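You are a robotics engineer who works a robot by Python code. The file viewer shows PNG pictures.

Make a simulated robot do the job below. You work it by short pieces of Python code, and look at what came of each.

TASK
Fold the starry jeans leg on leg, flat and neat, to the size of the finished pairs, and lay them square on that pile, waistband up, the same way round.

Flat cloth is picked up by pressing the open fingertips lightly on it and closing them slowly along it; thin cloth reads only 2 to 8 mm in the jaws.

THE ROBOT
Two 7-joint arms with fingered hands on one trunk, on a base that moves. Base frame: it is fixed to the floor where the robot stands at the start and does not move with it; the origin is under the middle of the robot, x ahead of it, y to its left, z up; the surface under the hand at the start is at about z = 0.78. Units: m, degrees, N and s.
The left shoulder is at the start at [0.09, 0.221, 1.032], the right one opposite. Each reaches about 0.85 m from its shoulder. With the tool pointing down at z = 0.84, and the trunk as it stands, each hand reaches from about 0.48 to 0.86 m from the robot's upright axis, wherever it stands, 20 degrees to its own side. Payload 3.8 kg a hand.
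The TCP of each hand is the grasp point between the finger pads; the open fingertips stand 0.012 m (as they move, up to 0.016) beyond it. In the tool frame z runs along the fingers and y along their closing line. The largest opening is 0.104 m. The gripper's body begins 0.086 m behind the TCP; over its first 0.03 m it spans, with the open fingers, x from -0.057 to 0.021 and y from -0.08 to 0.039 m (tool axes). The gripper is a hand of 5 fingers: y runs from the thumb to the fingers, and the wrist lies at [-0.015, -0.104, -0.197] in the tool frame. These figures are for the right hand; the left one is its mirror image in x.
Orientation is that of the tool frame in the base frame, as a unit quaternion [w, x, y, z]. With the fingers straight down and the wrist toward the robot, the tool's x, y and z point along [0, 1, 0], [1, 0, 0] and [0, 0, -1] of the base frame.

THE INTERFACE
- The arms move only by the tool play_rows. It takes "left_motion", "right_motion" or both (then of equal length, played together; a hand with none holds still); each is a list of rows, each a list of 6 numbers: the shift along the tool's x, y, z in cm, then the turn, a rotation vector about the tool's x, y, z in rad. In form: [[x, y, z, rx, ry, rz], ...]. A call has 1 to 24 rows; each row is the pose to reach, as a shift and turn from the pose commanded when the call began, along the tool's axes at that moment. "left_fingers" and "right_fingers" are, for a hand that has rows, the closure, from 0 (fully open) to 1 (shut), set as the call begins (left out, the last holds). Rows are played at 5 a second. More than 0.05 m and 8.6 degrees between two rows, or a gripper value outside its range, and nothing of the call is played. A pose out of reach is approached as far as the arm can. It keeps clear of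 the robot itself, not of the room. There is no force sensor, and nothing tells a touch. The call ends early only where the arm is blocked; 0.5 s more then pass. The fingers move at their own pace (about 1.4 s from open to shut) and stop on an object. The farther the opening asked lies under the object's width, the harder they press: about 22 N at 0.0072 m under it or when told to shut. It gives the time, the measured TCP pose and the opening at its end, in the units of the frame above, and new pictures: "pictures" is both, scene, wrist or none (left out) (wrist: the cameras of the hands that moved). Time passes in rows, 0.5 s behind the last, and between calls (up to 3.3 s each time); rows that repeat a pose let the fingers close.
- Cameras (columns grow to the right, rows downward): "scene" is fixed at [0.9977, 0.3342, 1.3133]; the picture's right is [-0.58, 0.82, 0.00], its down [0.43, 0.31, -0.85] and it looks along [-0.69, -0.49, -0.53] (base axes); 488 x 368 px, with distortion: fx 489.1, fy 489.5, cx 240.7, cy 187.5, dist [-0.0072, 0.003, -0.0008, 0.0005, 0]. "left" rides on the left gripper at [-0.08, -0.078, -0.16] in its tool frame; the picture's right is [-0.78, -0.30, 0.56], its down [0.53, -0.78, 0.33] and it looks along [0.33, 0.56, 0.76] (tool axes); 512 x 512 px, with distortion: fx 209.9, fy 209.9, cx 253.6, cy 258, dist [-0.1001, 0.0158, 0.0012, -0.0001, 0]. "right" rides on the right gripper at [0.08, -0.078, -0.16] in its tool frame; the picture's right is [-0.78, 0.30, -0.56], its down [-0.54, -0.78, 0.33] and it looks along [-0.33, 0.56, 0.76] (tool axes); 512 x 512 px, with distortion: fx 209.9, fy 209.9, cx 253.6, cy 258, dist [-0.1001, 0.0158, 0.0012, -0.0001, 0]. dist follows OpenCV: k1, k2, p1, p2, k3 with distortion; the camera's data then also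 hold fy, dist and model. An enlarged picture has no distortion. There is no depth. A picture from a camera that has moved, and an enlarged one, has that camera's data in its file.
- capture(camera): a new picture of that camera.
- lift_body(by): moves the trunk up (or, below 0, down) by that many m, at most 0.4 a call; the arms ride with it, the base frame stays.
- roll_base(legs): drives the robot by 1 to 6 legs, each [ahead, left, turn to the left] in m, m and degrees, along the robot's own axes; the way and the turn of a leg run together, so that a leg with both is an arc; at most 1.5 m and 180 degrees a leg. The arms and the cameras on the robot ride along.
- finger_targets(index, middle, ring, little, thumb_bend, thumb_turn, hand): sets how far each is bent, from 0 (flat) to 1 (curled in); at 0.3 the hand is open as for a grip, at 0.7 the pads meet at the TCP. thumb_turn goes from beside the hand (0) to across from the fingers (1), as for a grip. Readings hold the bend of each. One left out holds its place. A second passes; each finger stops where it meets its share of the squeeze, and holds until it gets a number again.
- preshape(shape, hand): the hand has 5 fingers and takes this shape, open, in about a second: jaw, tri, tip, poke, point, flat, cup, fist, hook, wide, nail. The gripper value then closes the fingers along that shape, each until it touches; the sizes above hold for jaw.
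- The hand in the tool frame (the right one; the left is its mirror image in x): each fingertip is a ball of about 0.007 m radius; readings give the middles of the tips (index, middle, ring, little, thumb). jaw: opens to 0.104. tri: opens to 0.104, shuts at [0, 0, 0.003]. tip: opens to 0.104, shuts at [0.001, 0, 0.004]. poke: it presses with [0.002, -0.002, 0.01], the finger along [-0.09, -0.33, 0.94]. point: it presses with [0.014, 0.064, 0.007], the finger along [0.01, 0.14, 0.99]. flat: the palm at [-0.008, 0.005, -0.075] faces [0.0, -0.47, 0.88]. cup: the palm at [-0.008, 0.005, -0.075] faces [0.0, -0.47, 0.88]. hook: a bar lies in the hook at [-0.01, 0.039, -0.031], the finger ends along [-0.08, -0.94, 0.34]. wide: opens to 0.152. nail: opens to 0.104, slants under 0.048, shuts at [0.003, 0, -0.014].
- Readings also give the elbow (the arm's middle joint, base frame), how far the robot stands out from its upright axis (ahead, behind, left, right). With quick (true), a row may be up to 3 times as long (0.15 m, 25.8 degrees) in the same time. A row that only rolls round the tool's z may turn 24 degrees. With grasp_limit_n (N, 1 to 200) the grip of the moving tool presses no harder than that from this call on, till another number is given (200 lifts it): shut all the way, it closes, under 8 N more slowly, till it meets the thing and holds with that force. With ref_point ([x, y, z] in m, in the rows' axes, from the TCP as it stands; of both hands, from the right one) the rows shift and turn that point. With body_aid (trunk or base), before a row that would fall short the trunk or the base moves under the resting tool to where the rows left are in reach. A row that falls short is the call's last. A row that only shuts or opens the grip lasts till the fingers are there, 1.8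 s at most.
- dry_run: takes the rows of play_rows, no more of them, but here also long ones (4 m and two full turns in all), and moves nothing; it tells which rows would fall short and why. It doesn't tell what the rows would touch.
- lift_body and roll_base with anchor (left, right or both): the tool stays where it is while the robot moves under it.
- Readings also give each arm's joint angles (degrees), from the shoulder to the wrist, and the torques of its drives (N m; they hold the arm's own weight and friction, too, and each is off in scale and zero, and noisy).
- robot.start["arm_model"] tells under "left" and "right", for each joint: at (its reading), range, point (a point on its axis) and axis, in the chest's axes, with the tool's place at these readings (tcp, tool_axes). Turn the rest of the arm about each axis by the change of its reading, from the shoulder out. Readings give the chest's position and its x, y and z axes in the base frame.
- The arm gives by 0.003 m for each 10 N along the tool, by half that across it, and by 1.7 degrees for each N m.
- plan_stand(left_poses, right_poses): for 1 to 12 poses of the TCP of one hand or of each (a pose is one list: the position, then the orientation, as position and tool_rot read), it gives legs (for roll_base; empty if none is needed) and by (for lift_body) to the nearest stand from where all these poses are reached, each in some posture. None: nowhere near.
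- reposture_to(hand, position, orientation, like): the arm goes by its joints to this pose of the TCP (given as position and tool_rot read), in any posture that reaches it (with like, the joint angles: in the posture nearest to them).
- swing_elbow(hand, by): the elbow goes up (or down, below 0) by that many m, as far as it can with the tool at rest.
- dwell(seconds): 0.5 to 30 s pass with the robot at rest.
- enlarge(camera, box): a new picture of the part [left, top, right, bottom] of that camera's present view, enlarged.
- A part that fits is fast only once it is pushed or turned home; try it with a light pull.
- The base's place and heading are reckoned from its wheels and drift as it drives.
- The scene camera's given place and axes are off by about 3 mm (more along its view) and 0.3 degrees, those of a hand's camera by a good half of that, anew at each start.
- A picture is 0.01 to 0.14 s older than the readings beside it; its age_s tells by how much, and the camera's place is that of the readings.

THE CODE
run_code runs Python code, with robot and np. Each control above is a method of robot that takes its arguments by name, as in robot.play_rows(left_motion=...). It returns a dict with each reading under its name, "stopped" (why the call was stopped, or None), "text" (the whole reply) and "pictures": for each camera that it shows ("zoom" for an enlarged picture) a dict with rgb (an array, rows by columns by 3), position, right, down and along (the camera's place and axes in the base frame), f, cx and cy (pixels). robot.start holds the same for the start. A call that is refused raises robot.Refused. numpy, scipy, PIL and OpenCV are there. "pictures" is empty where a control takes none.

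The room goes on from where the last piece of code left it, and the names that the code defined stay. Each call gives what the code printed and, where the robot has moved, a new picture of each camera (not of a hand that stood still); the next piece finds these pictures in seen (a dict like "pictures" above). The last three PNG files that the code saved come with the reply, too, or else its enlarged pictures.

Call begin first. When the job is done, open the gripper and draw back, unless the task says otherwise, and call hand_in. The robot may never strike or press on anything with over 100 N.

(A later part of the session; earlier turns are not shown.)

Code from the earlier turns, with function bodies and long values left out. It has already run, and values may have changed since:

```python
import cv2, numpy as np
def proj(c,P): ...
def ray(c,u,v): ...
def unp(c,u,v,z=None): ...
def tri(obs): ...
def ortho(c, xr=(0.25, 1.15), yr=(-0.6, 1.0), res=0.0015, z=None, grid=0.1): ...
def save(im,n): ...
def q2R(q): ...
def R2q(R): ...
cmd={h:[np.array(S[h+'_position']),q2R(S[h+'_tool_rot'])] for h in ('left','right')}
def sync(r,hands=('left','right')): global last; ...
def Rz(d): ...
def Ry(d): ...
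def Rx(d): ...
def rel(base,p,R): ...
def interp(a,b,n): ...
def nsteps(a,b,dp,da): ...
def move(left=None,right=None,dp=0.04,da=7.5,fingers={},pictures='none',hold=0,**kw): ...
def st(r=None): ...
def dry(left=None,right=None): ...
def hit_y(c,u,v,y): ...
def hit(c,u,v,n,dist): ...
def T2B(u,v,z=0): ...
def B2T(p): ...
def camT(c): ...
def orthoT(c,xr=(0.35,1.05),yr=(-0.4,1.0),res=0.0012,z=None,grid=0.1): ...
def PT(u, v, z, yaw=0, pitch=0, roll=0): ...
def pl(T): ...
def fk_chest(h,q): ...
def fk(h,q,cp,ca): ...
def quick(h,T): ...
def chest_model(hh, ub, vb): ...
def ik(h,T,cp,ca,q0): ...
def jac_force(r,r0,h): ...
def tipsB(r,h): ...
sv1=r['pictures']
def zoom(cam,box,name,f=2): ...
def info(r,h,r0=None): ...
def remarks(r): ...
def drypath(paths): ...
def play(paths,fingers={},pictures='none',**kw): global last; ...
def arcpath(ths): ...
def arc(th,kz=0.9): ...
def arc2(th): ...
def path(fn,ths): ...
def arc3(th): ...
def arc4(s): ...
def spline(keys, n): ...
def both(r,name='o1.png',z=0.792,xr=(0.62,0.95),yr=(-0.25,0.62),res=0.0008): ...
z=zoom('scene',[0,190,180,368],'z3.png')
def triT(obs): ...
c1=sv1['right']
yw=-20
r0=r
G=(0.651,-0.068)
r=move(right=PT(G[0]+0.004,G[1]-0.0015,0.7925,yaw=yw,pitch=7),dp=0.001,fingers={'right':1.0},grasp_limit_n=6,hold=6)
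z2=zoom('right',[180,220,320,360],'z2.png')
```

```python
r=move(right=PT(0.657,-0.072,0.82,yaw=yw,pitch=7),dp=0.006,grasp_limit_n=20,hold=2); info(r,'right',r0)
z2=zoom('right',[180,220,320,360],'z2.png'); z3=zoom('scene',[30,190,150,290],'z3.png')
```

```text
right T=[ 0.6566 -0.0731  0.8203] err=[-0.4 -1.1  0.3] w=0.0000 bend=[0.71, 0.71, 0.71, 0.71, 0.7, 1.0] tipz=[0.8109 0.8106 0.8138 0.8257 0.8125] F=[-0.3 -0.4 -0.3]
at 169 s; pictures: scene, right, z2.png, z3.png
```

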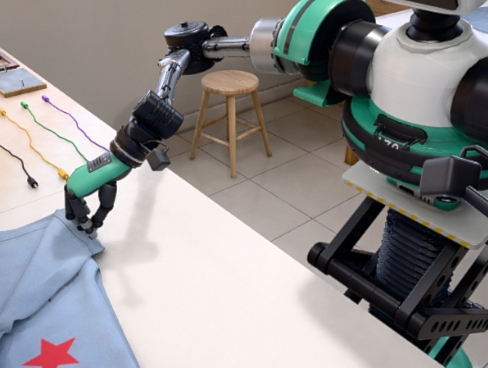

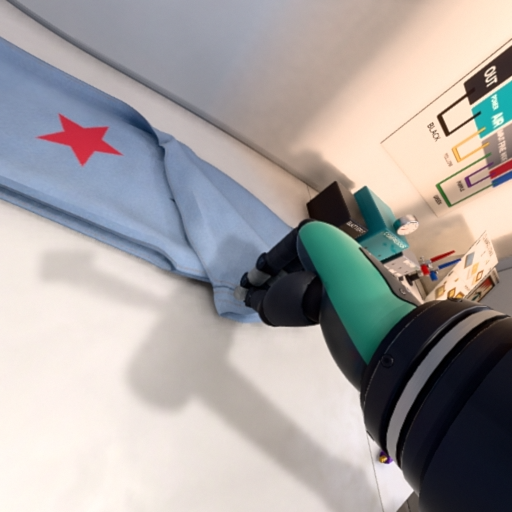

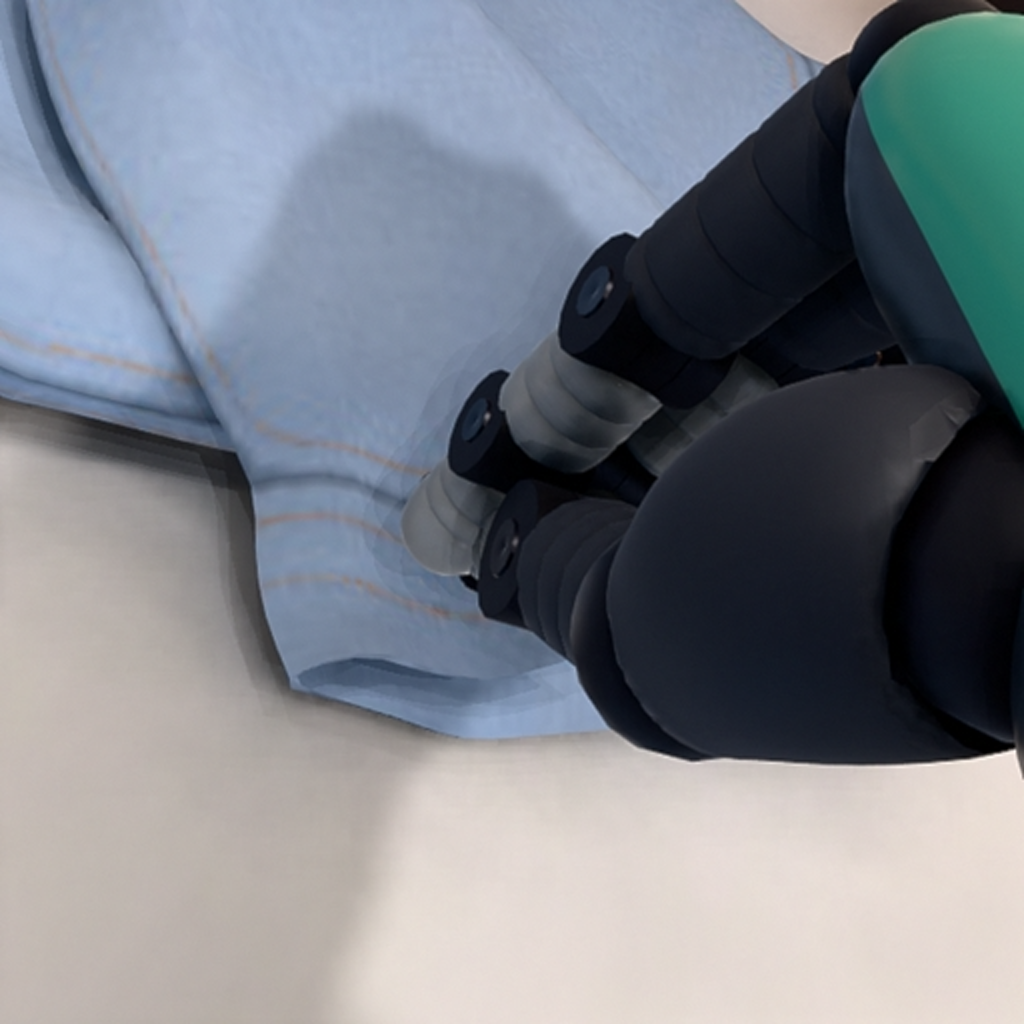

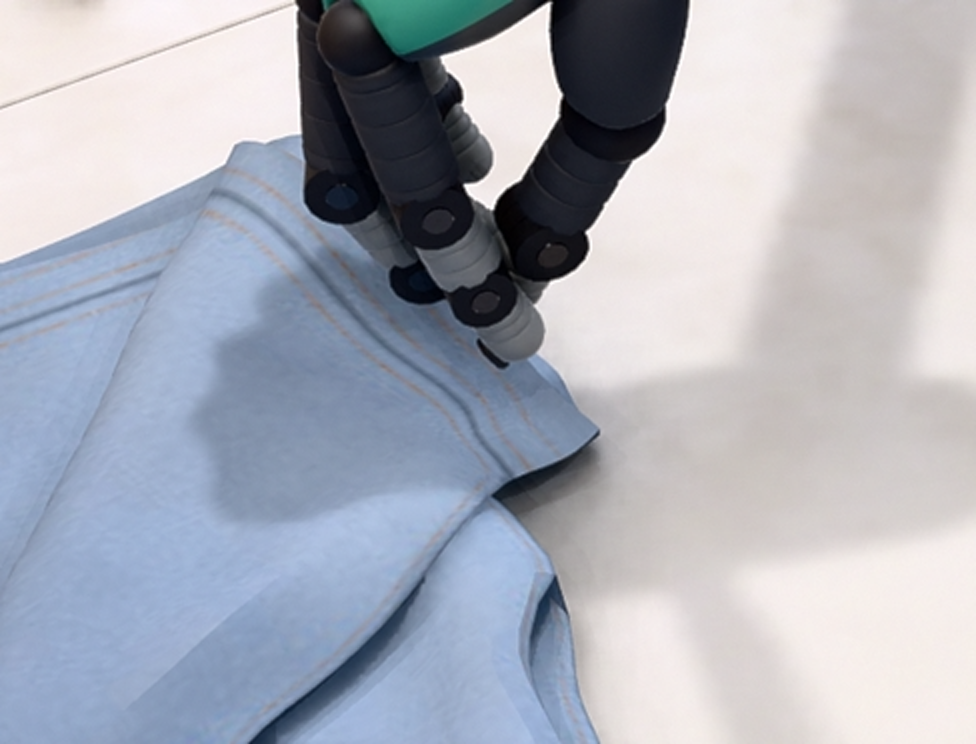

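```python
def TP(h,tip_uvz,tip_tool,yaw=0,pitch=0,roll=0):
    # pose that puts a point given in the tool frame at a table-frame place
    R=PT(0,0,0,yaw,pitch,roll)[1]
    return (T2B(*tip_uvz)-R.apply(tip_tool),R)
def thumb(g): return np.array([0,-(0.0595-0.0515*g),0.003])
r=move(right=PT(0.65,-0.07,0.88,yaw=-20,pitch=7),dp=0.02,fingers={'right':0.6})
T1=TP('right',(0.657,-0.02,0.86),thumb(0.6),yaw=-80,pitch=25); T2=TP('right',(0.657,-0.025,0.79),thumb(0.6),yaw=-80,pitch=25)
drypath({'right':interp(cmd['right'],T1,6)+[T2,PT(0.72,-0.13,0.90,yaw=-40),PT(0.78,-0.19,0.82,yaw=0,pitch=-15)]})
r=move(right=T1,hold=2,pictures='wrist'); st()
z2=zoom('right',[150,200,350,400],'z2.png'); z3=zoom('scene',[30,190,150,290],'z3.png')
```

```text
['every row is in reach']
left [0.8435 0.3513 0.9982] err mm [ 1.6  0.4 -1.8] deg [0.  0.  0.5] w 0.0372 q [86.0, 63.9, -44.1, 97.5, 67.7, -87.0, 25.3] elb [0.5213, 0.5723, 1.0336]
right [ 0.6265 -0.2169  0.8761] err mm [ 0.2 -0.2  1.3] deg [ 0.1 -0.1  0.1] w 0.0412 q [127.5, 28.4, -125.5, 102.5, 71.3, -115.1, 144.2] elb [0.4075, -0.2445, 1.149]
base [0.1781, 0.1741, -15.1] chest [0.218, 0.1615, 1.0683] [-0.147, 0.309] t 174.8
at 175 s; pictures: scene, right, z2.png, z3.png
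```

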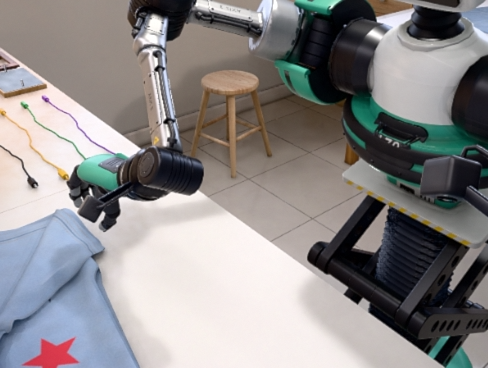

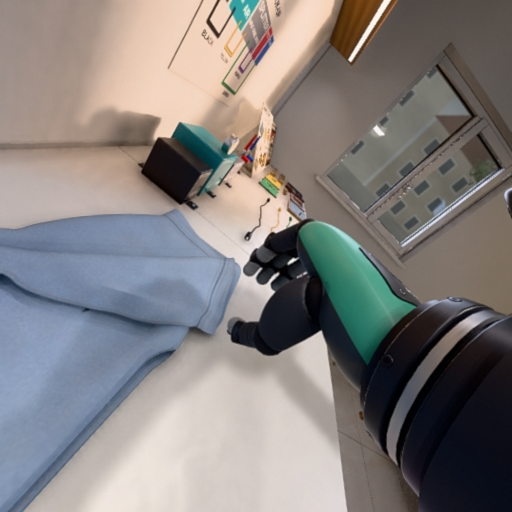

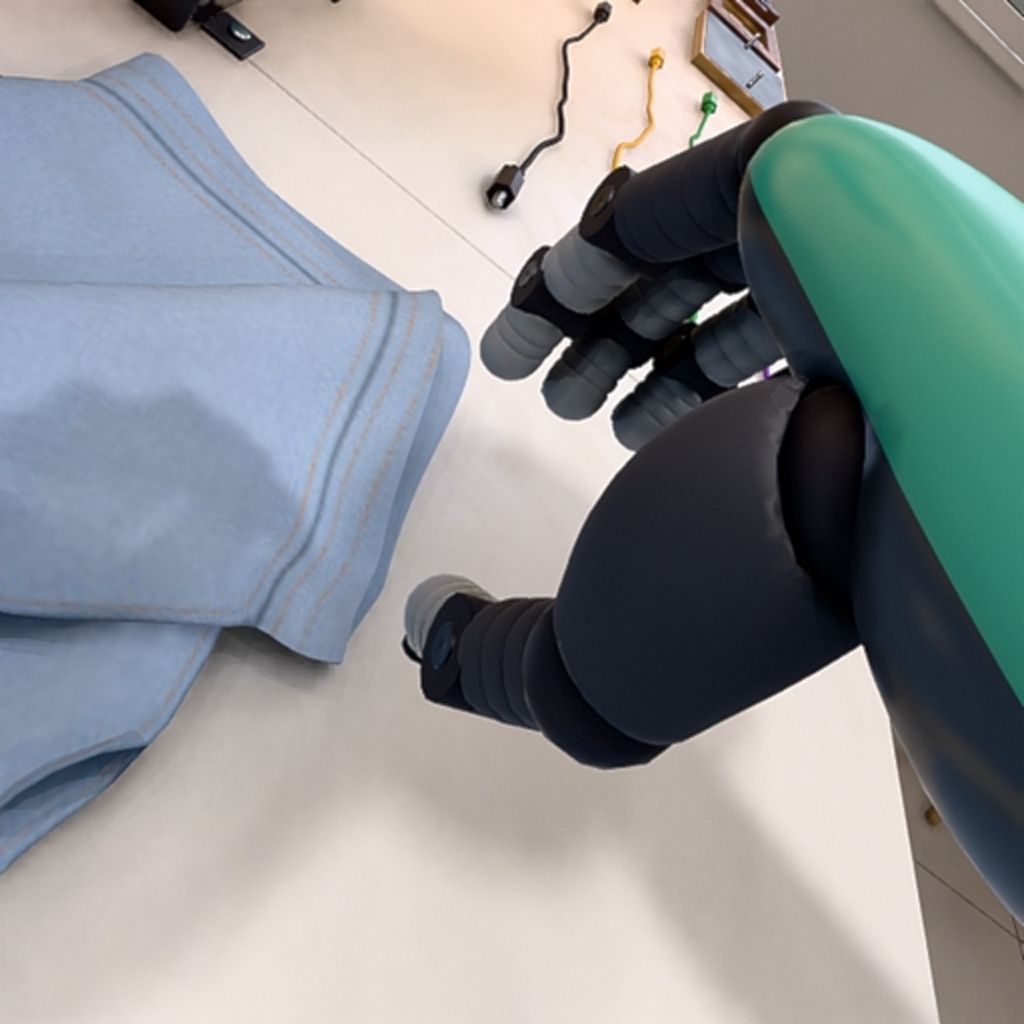

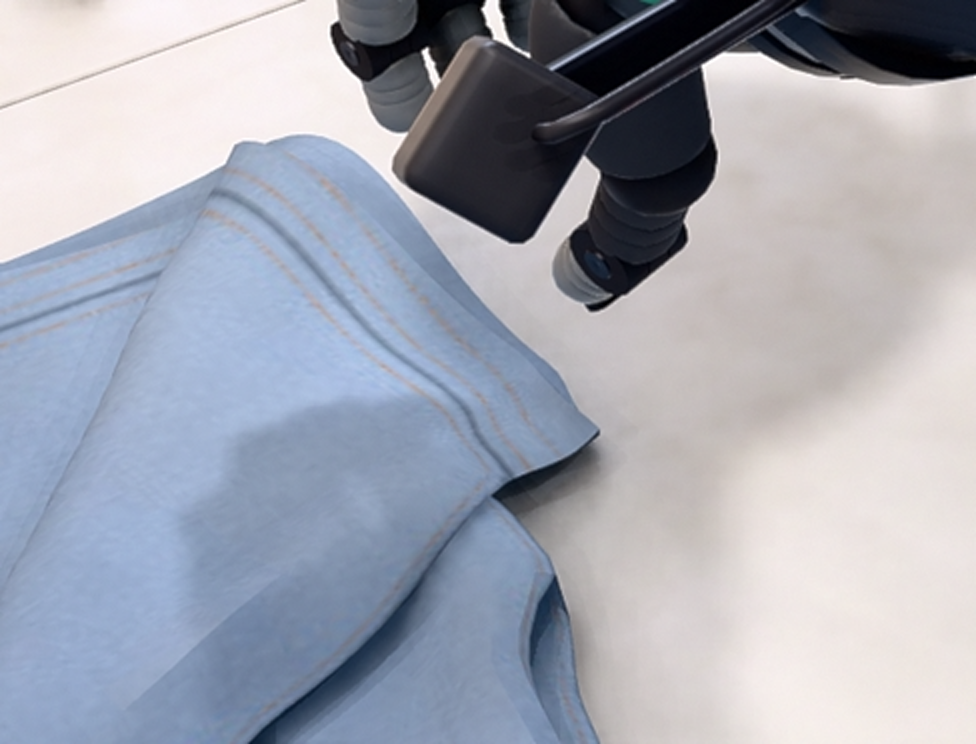

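```python
print('corner',triT([(z3,599/2,433/2),(z2,341/2,661/2)]))
print('band/seam',triT([(z3,510/2,482/2),(z2,254/2,626/2)]))
print('fold edge',triT([(z3,550/2,570/2),(z2,145/2,745/2)]))
T2=TP('right',(0.659,-0.022,0.800),thumb(0.6),yaw=-80,pitch=25)
r=move(right=T2,dp=0.015,hold=2); info(r,'right'); r0=r
T2=TP('right',(0.659,-0.025,0.790),thumb(0.6),yaw=-80,pitch=25)
r=move(right=T2,dp=0.004,hold=1); info(r,'right',r0); print(B2T(tipsB(r,'right')).round(4))
z2=zoom('right',[150,220,330,400],'z2.png'); z3=zoom('scene',[30,190,150,290],'z3.png')
```

```text
corner (array([ 0.6412, -0.0727,  0.776 ]), array([0.0037, 0.0037]))
band/seam (array([ 0.6698, -0.0539,  0.79  ]), array([0.0037, 0.0037]))
fold edge (array([ 0.6793, -0.011 ,  0.7984]), array([0.0037, 0.0037]))
right T=[ 0.664  -0.0481  0.8148] err=[ 0.8 -1.9 -0. ] w=0.0412 bend=[0.54, 0.54, 0.54, 0.53, 0.53, 1.0] tipz=[0.8161 0.8157 0.8187 0.832  0.7936]
right T=[ 0.6626 -0.052   0.8063] err=[-0.7 -2.8  1.5] w=0.0412 bend=[0.54, 0.54, 0.54, 0.53, 0.53, 1.0] tipz=[0.8076 0.8072 0.8102 0.8235 0.7851] F=[-0.1  0.8  0.4]
[[ 0.6729 -0.0764  0.8146]
 [ 0.6564 -0.0804  0.8142]
 [ 0.6397 -0.0825  0.8172]
 [ 0.6255 -0.0823  0.8305]
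 [ 0.6582 -0.0268  0.7921]]
at 177 s; pictures: scene, right, z2.png, z3.png
```

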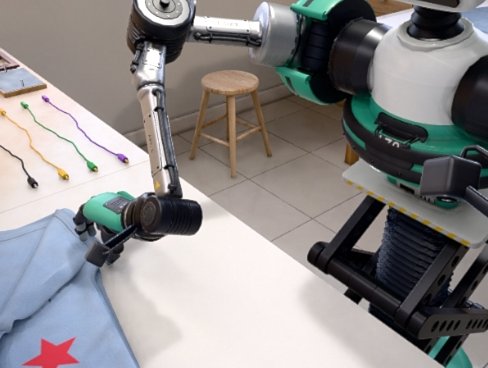

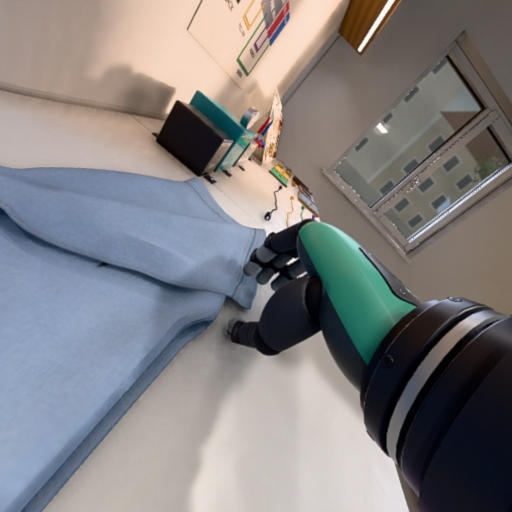

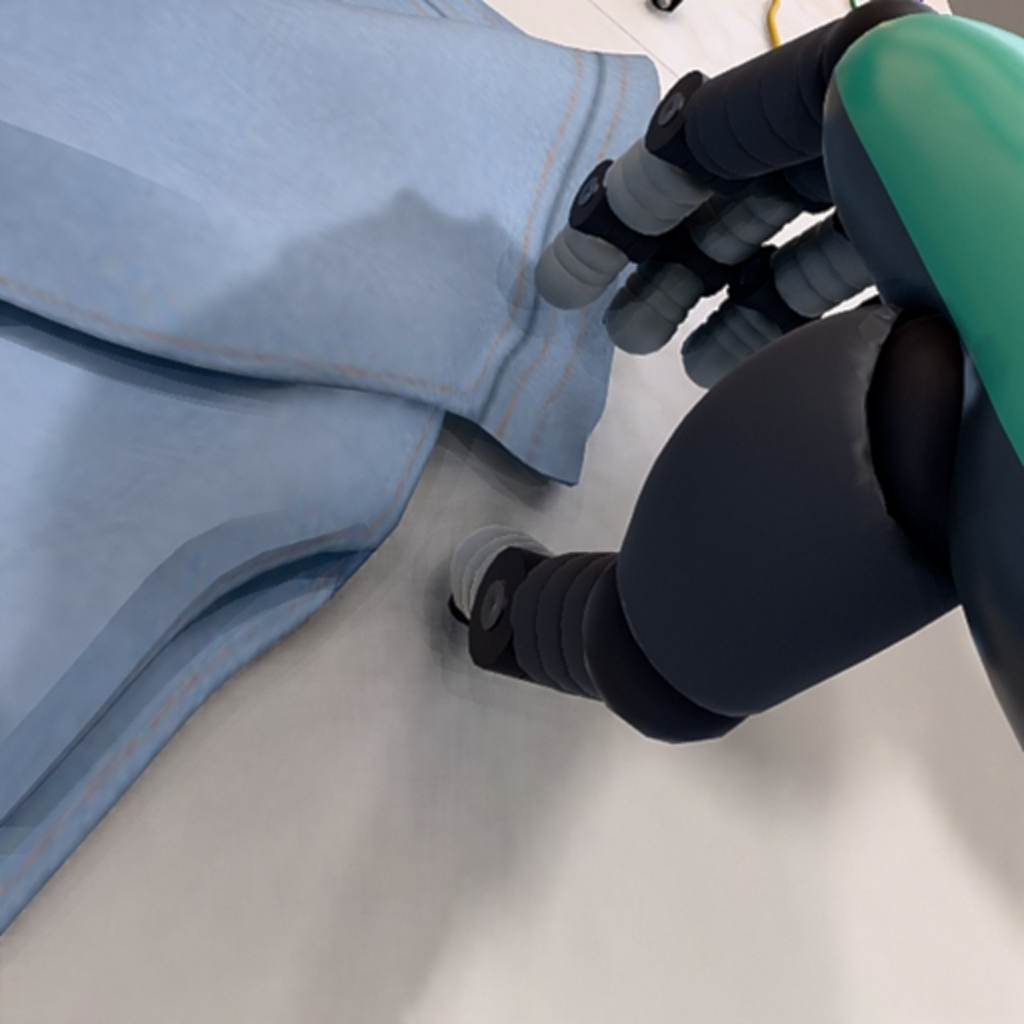

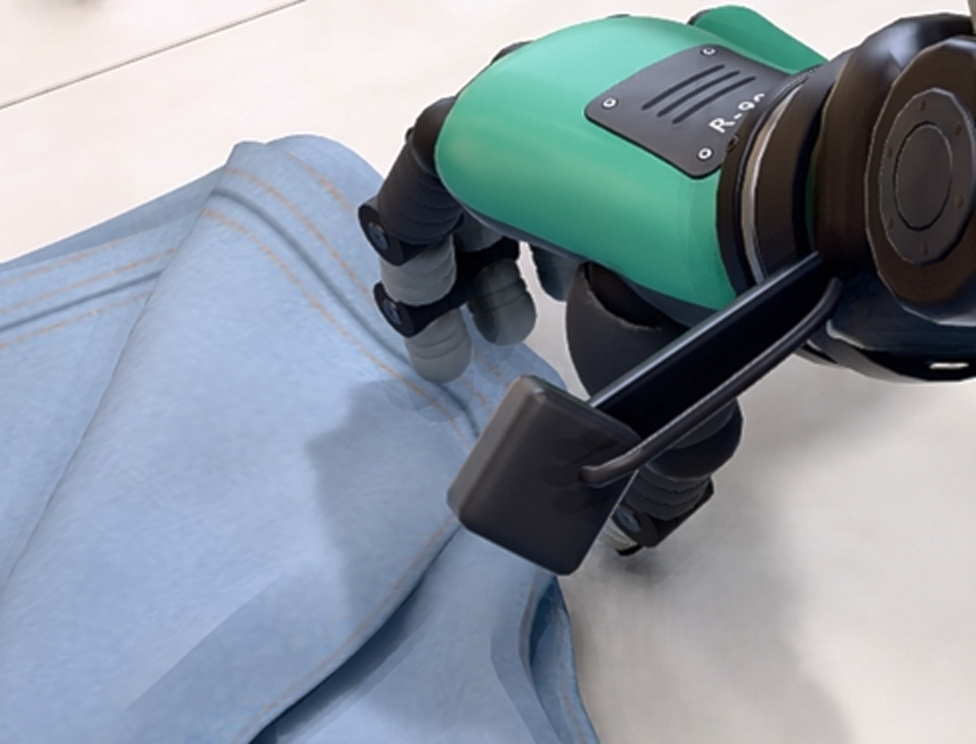

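```python
r=move(right=TP('right',(0.666,-0.030,0.787),thumb(0.6),yaw=-80,pitch=25),dp=0.003,hold=1); info(r,'right',r0)
r=move(right=TP('right',(0.666,-0.050,0.787),thumb(0.6),yaw=-80,pitch=25),dp=0.003,hold=1); info(r,'right',r0)
z2=zoom('right',[150,220,330,400],'z1.png')
r=move(right=TP('right',(0.666,-0.064,0.787),thumb(0.6),yaw=-80,pitch=25),dp=0.003,hold=1); info(r,'right',r0)
z2=zoom('right',[150,220,330,400],'z2.png'); z3=zoom('scene',[30,190,150,290],'z3.png')
```

```text
right T=[ 0.67   -0.0551  0.8047] err=[-0.3 -0.8  2.9] w=0.0399 bend=[0.54, 0.54, 0.54, 0.53, 0.55, 1.0] tipz=[0.806  0.8056 0.8085 0.8218 0.7829] F=[-0.8  2.   3.3]
right T=[ 0.6701 -0.0735  0.8054] err=[-0.1  0.8  3.6] w=0.0391 bend=[0.54, 0.54, 0.54, 0.53, 0.56, 1.0] tipz=[0.8067 0.8063 0.8093 0.8226 0.7825] F=[0.3 2.7 5.6]
right T=[ 0.6717 -0.0877  0.8048] err=[1.4 0.6 3. ] w=0.0399 bend=[0.54, 0.54, 0.54, 0.53, 0.56, 1.0] tipz=[0.8061 0.8056 0.8085 0.8218 0.7828] F=[0.1 1.8 3.8]
at 182 s; pictures: scene, right, z1.png, z2.png, z3.png
```

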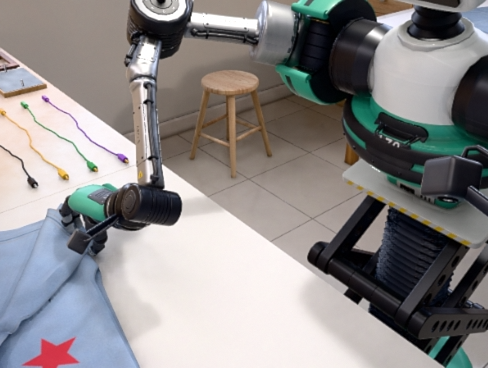

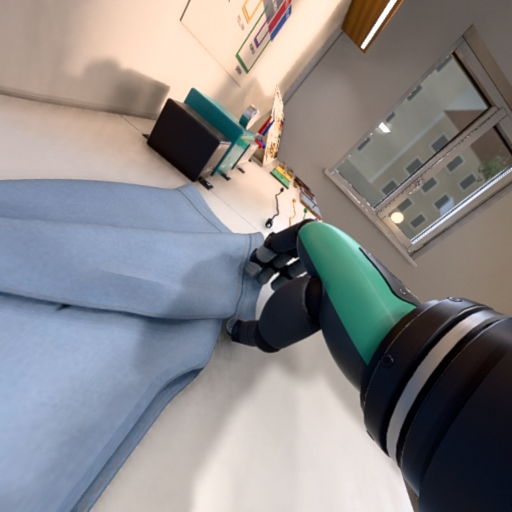

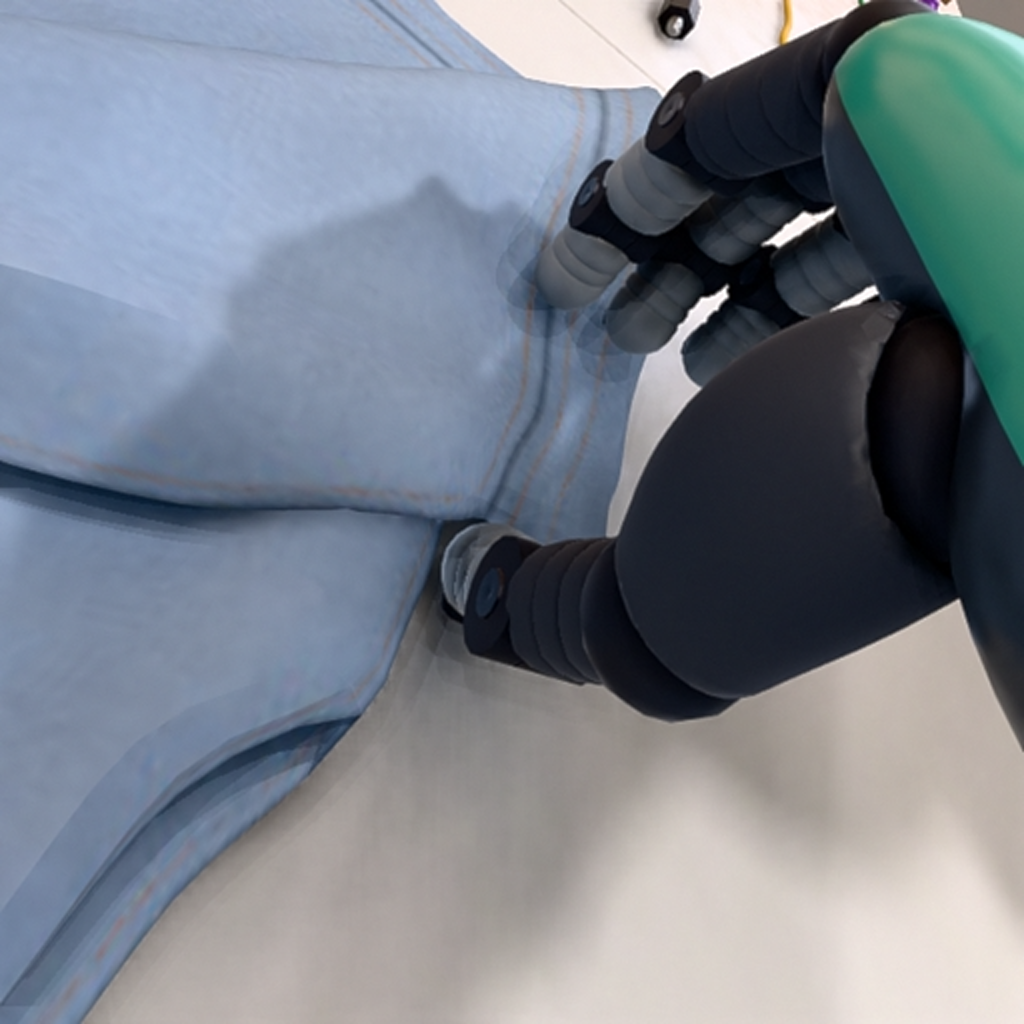

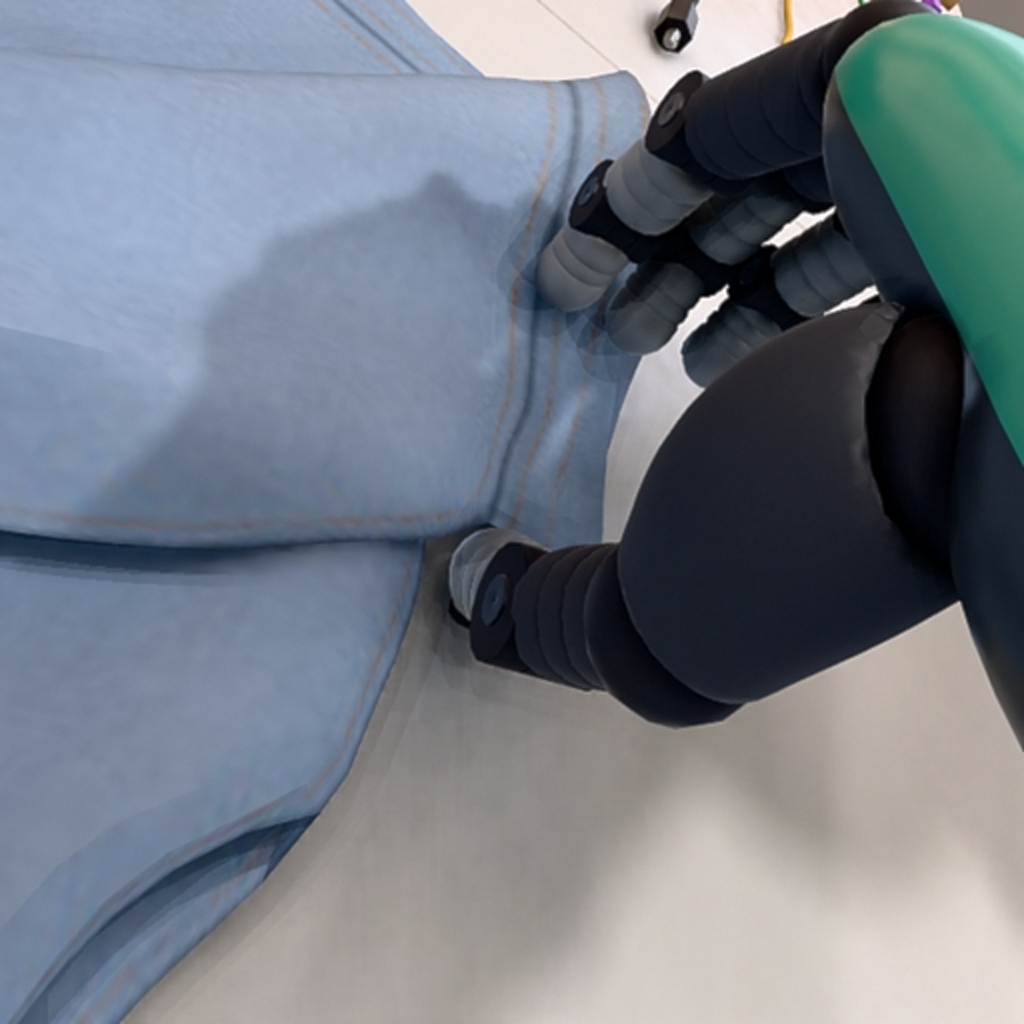

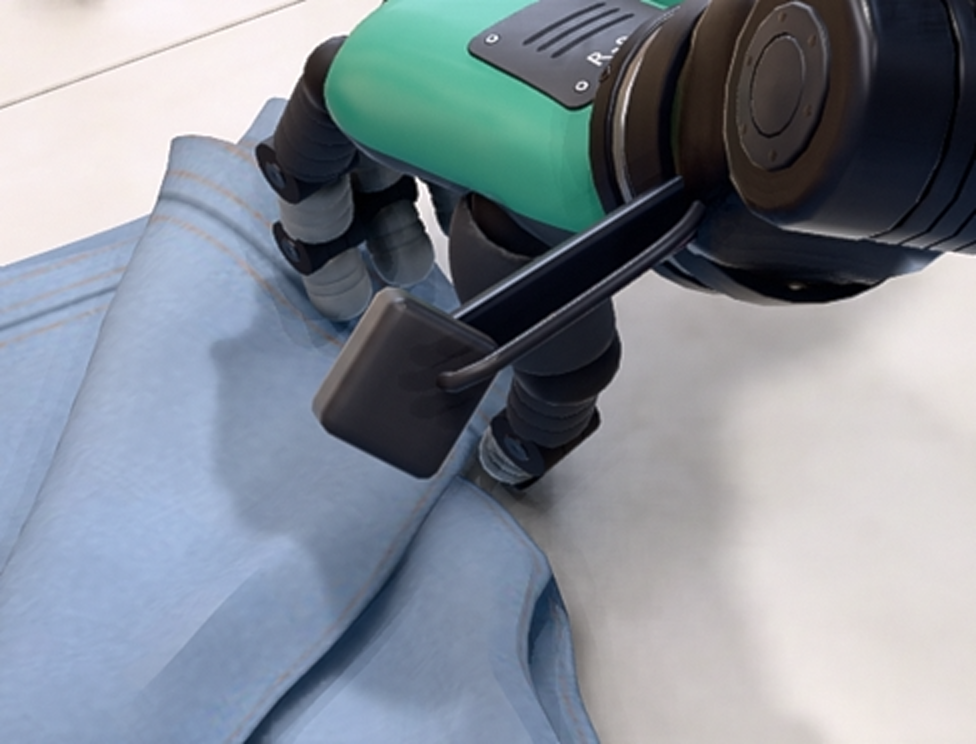

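```python
r=move(right=TP('right',(0.664,-0.066,0.787),thumb(0.6),yaw=-80,pitch=12),dp=0.003,da=2,hold=1); info(r,'right',r0)
z2=zoom('right',[150,220,330,400],'z1.png')
T=TP('right',(0.663,-0.074,0.7868),thumb(1.0),yaw=-80,pitch=12)
r=move(right=T,dp=0.0025,fingers={'right':1.0},grasp_limit_n=6,hold=6); info(r,'right',r0)
z2=zoom('right',[150,220,330,400],'z2.png'); z3=zoom('scene',[30,190,150,290],'z3.png')
```

```text
right T=[ 0.6696 -0.0954  0.7988] err=[ 0.8 -2.5  2.9] w=0.0425 bend=[0.54, 0.54, 0.54, 0.53, 0.53, 1.0] tipz=[0.7935 0.7936 0.7966 0.8101 0.7828] F=[-0.8 -1.9  4.7]
right T=[ 0.6653 -0.0822  0.7962] err=[ 1.1 -1.1  4.8] w=0.0000 bend=[0.68, 0.71, 0.72, 0.72, 0.69, 1.0] tipz=[0.7865 0.784  0.7893 0.8008 0.783 ] F=[ 0.  -1.6  9.1]
at 186 s; pictures: scene, right, z1.png, z2.png, z3.png
```

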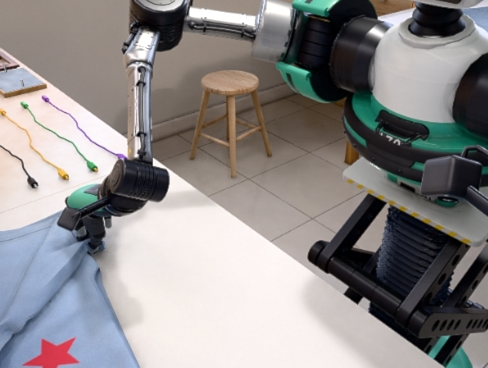

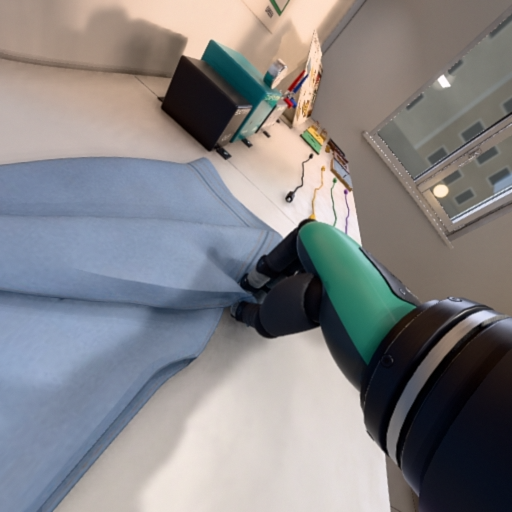

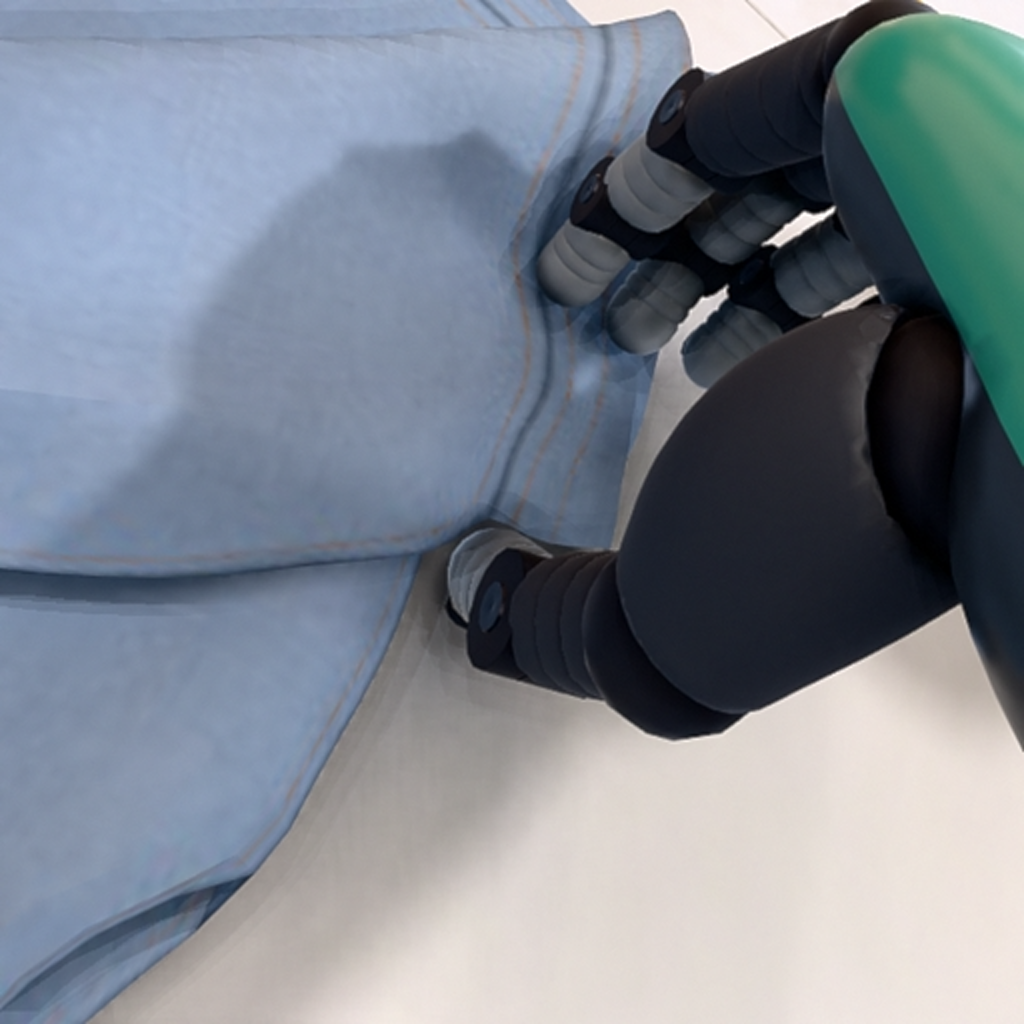

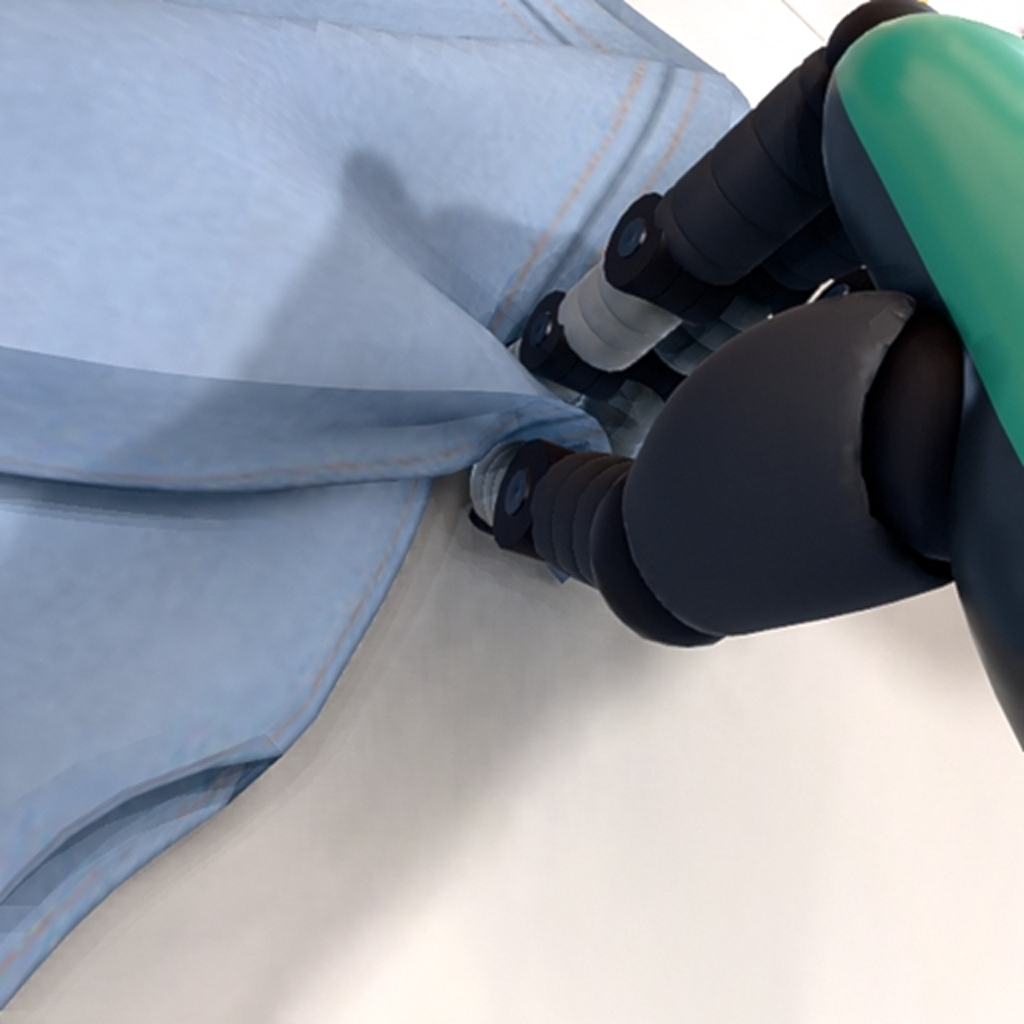

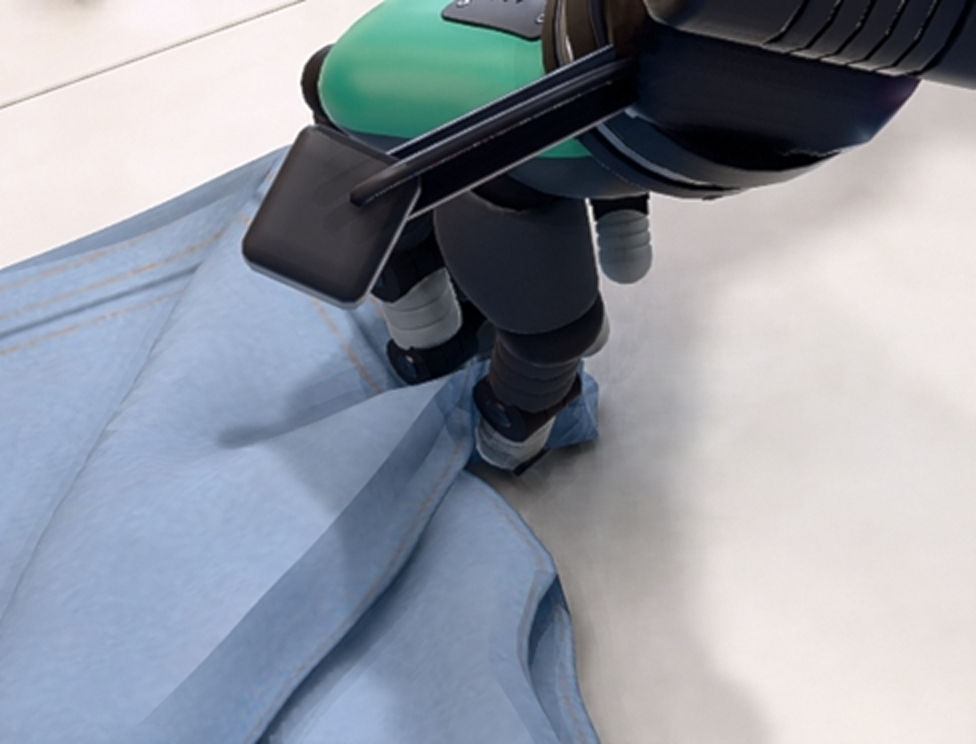

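```python
r=move(right=cmd['right'],fingers={'right':1.0},grasp_limit_n=20,hold=1)
K1=[(0.664,-0.081,0.792,-80,12),(0.672,-0.092,0.825,-72,8),(0.69,-0.112,0.855,-58,4),(0.716,-0.138,0.868,-43,0)]
K2=[(0.716,-0.138,0.868,-43,0),(0.741,-0.162,0.857,-28,-5),(0.760,-0.179,0.835,-14,-10),(0.770,-0.187,0.815,-5,-12)]
drypath({'right':spline(K1,12)+spline(K2,12)})
r=play({'right':spline(K1,16)},pictures='wrist'); info(r,'right')
z3=zoom('scene',[0,150,180,330],'z3.png')
```

```text
['every row is in reach']
right T=[ 0.7155 -0.1401  0.8677] err=[-0.5 -2.1 -0.3] w=0.0000 bend=[0.68, 0.71, 0.72, 0.72, 0.69, 1.0] tipz=[0.8555 0.8567 0.861  0.8725 0.8571]
at 191 s; pictures: scene, right, z3.png
```

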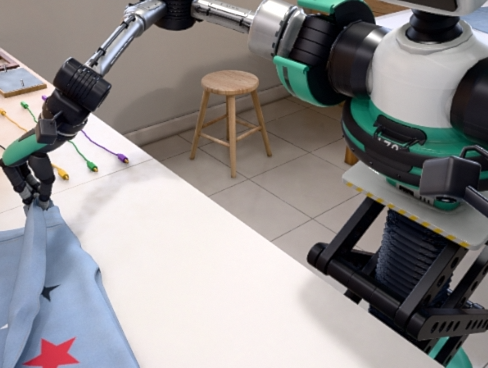

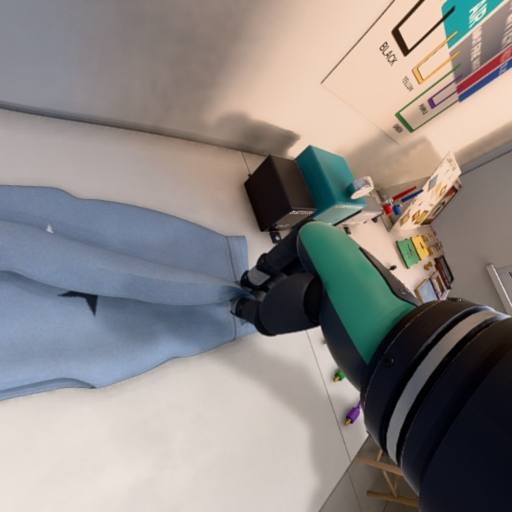

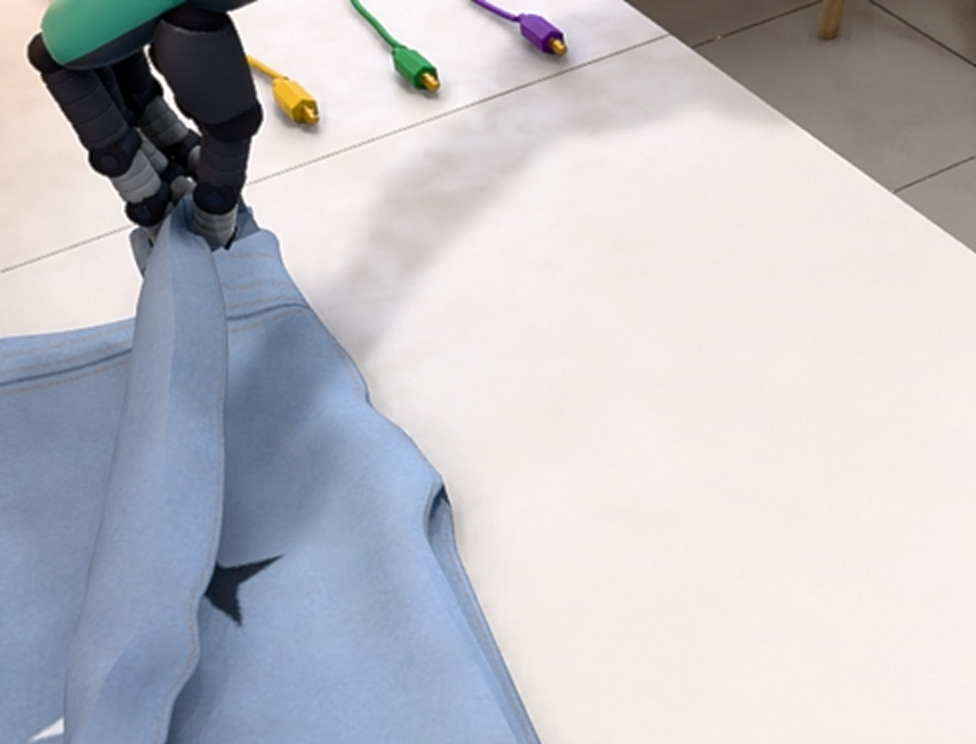

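```python
r=play({'right':spline(K2,16)},pictures='wrist'); info(r,'right')
z3=zoom('scene',[0,150,180,330],'z3.png'); z2=zoom('right',[60,150,360,450],'z2.png')
save(orthoT(r['pictures']['right'],xr=(0.6,0.95),yr=(-0.28,0.2),res=0.0005,z=0.795,grid=0.05),'o1.png')
```

```text
right T=[ 0.7715 -0.1876  0.8161] err=[ 1.5 -0.6  1.1] w=0.0000 bend=[0.67, 0.72, 0.72, 0.72, 0.69, 0.99] tipz=[0.8032 0.8066 0.8095 0.8205 0.807 ]
at 195 s; pictures: scene, right, z3.png, z2.png, o1.png
```

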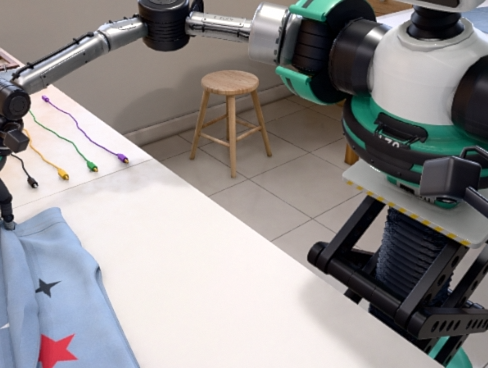

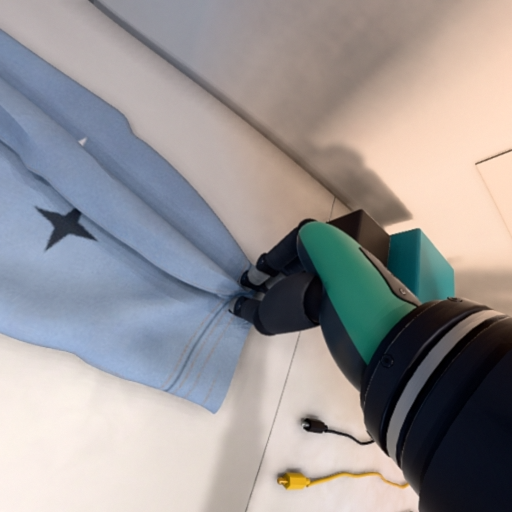

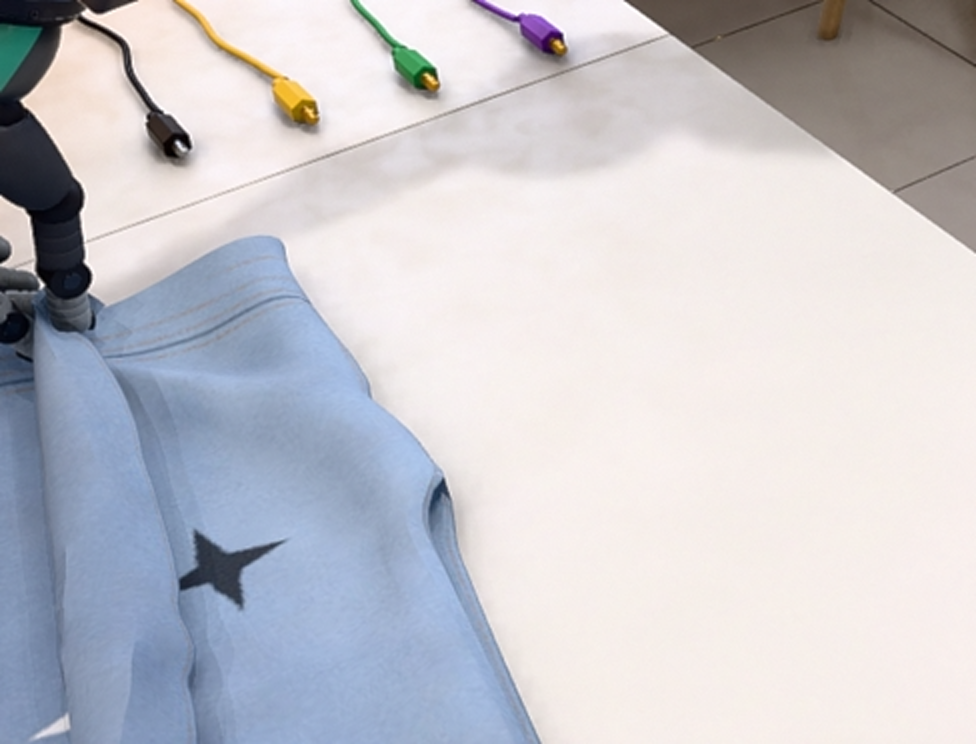

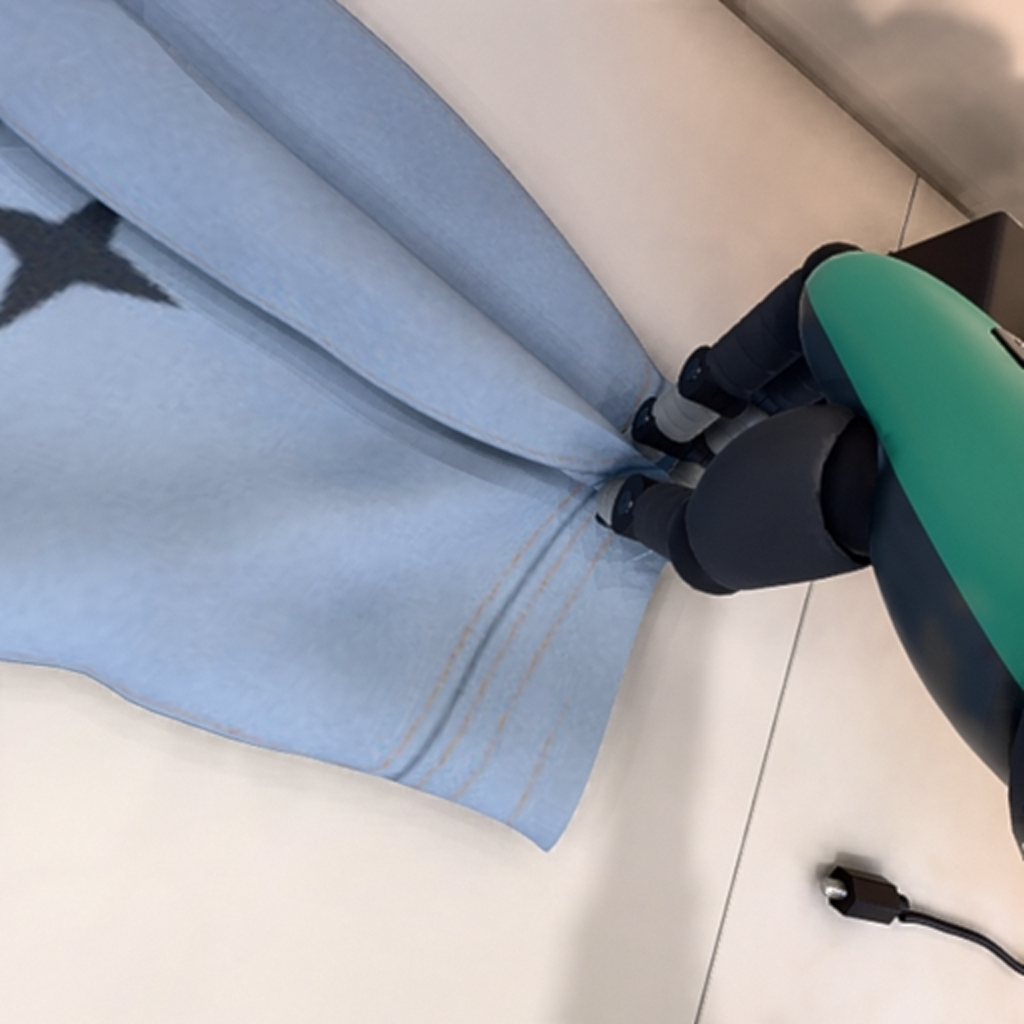

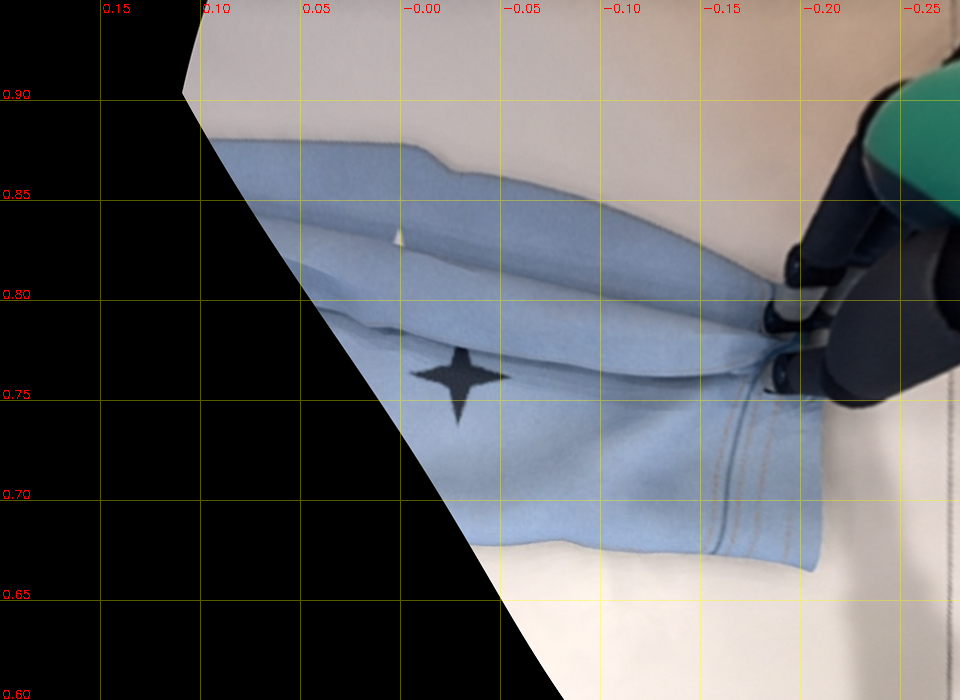

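```python
r=move(right=PT(0.772,-0.187,0.811,yaw=0,pitch=-4),dp=0.004,da=2)
r=move(right=PT(0.792,-0.185,0.811,yaw=0,pitch=3),dp=0.005,da=2,fingers={'right':0.66},hold=3,pictures='wrist'); info(r,'right')
z3=zoom('scene',[0,150,180,330],'z3.png'); z2=zoom('right',[60,150,360,450],'z2.png')
```

```text
right T=[ 0.7932 -0.1861  0.8128] err=[ 1.2 -1.1  1.8] w=0.0360 bend=[0.56, 0.56, 0.56, 0.57, 0.55, 1.0] tipz=[0.8031 0.8027 0.8067 0.8194 0.8015]
at 198 s; pictures: scene, right, z3.png, z2.png
```

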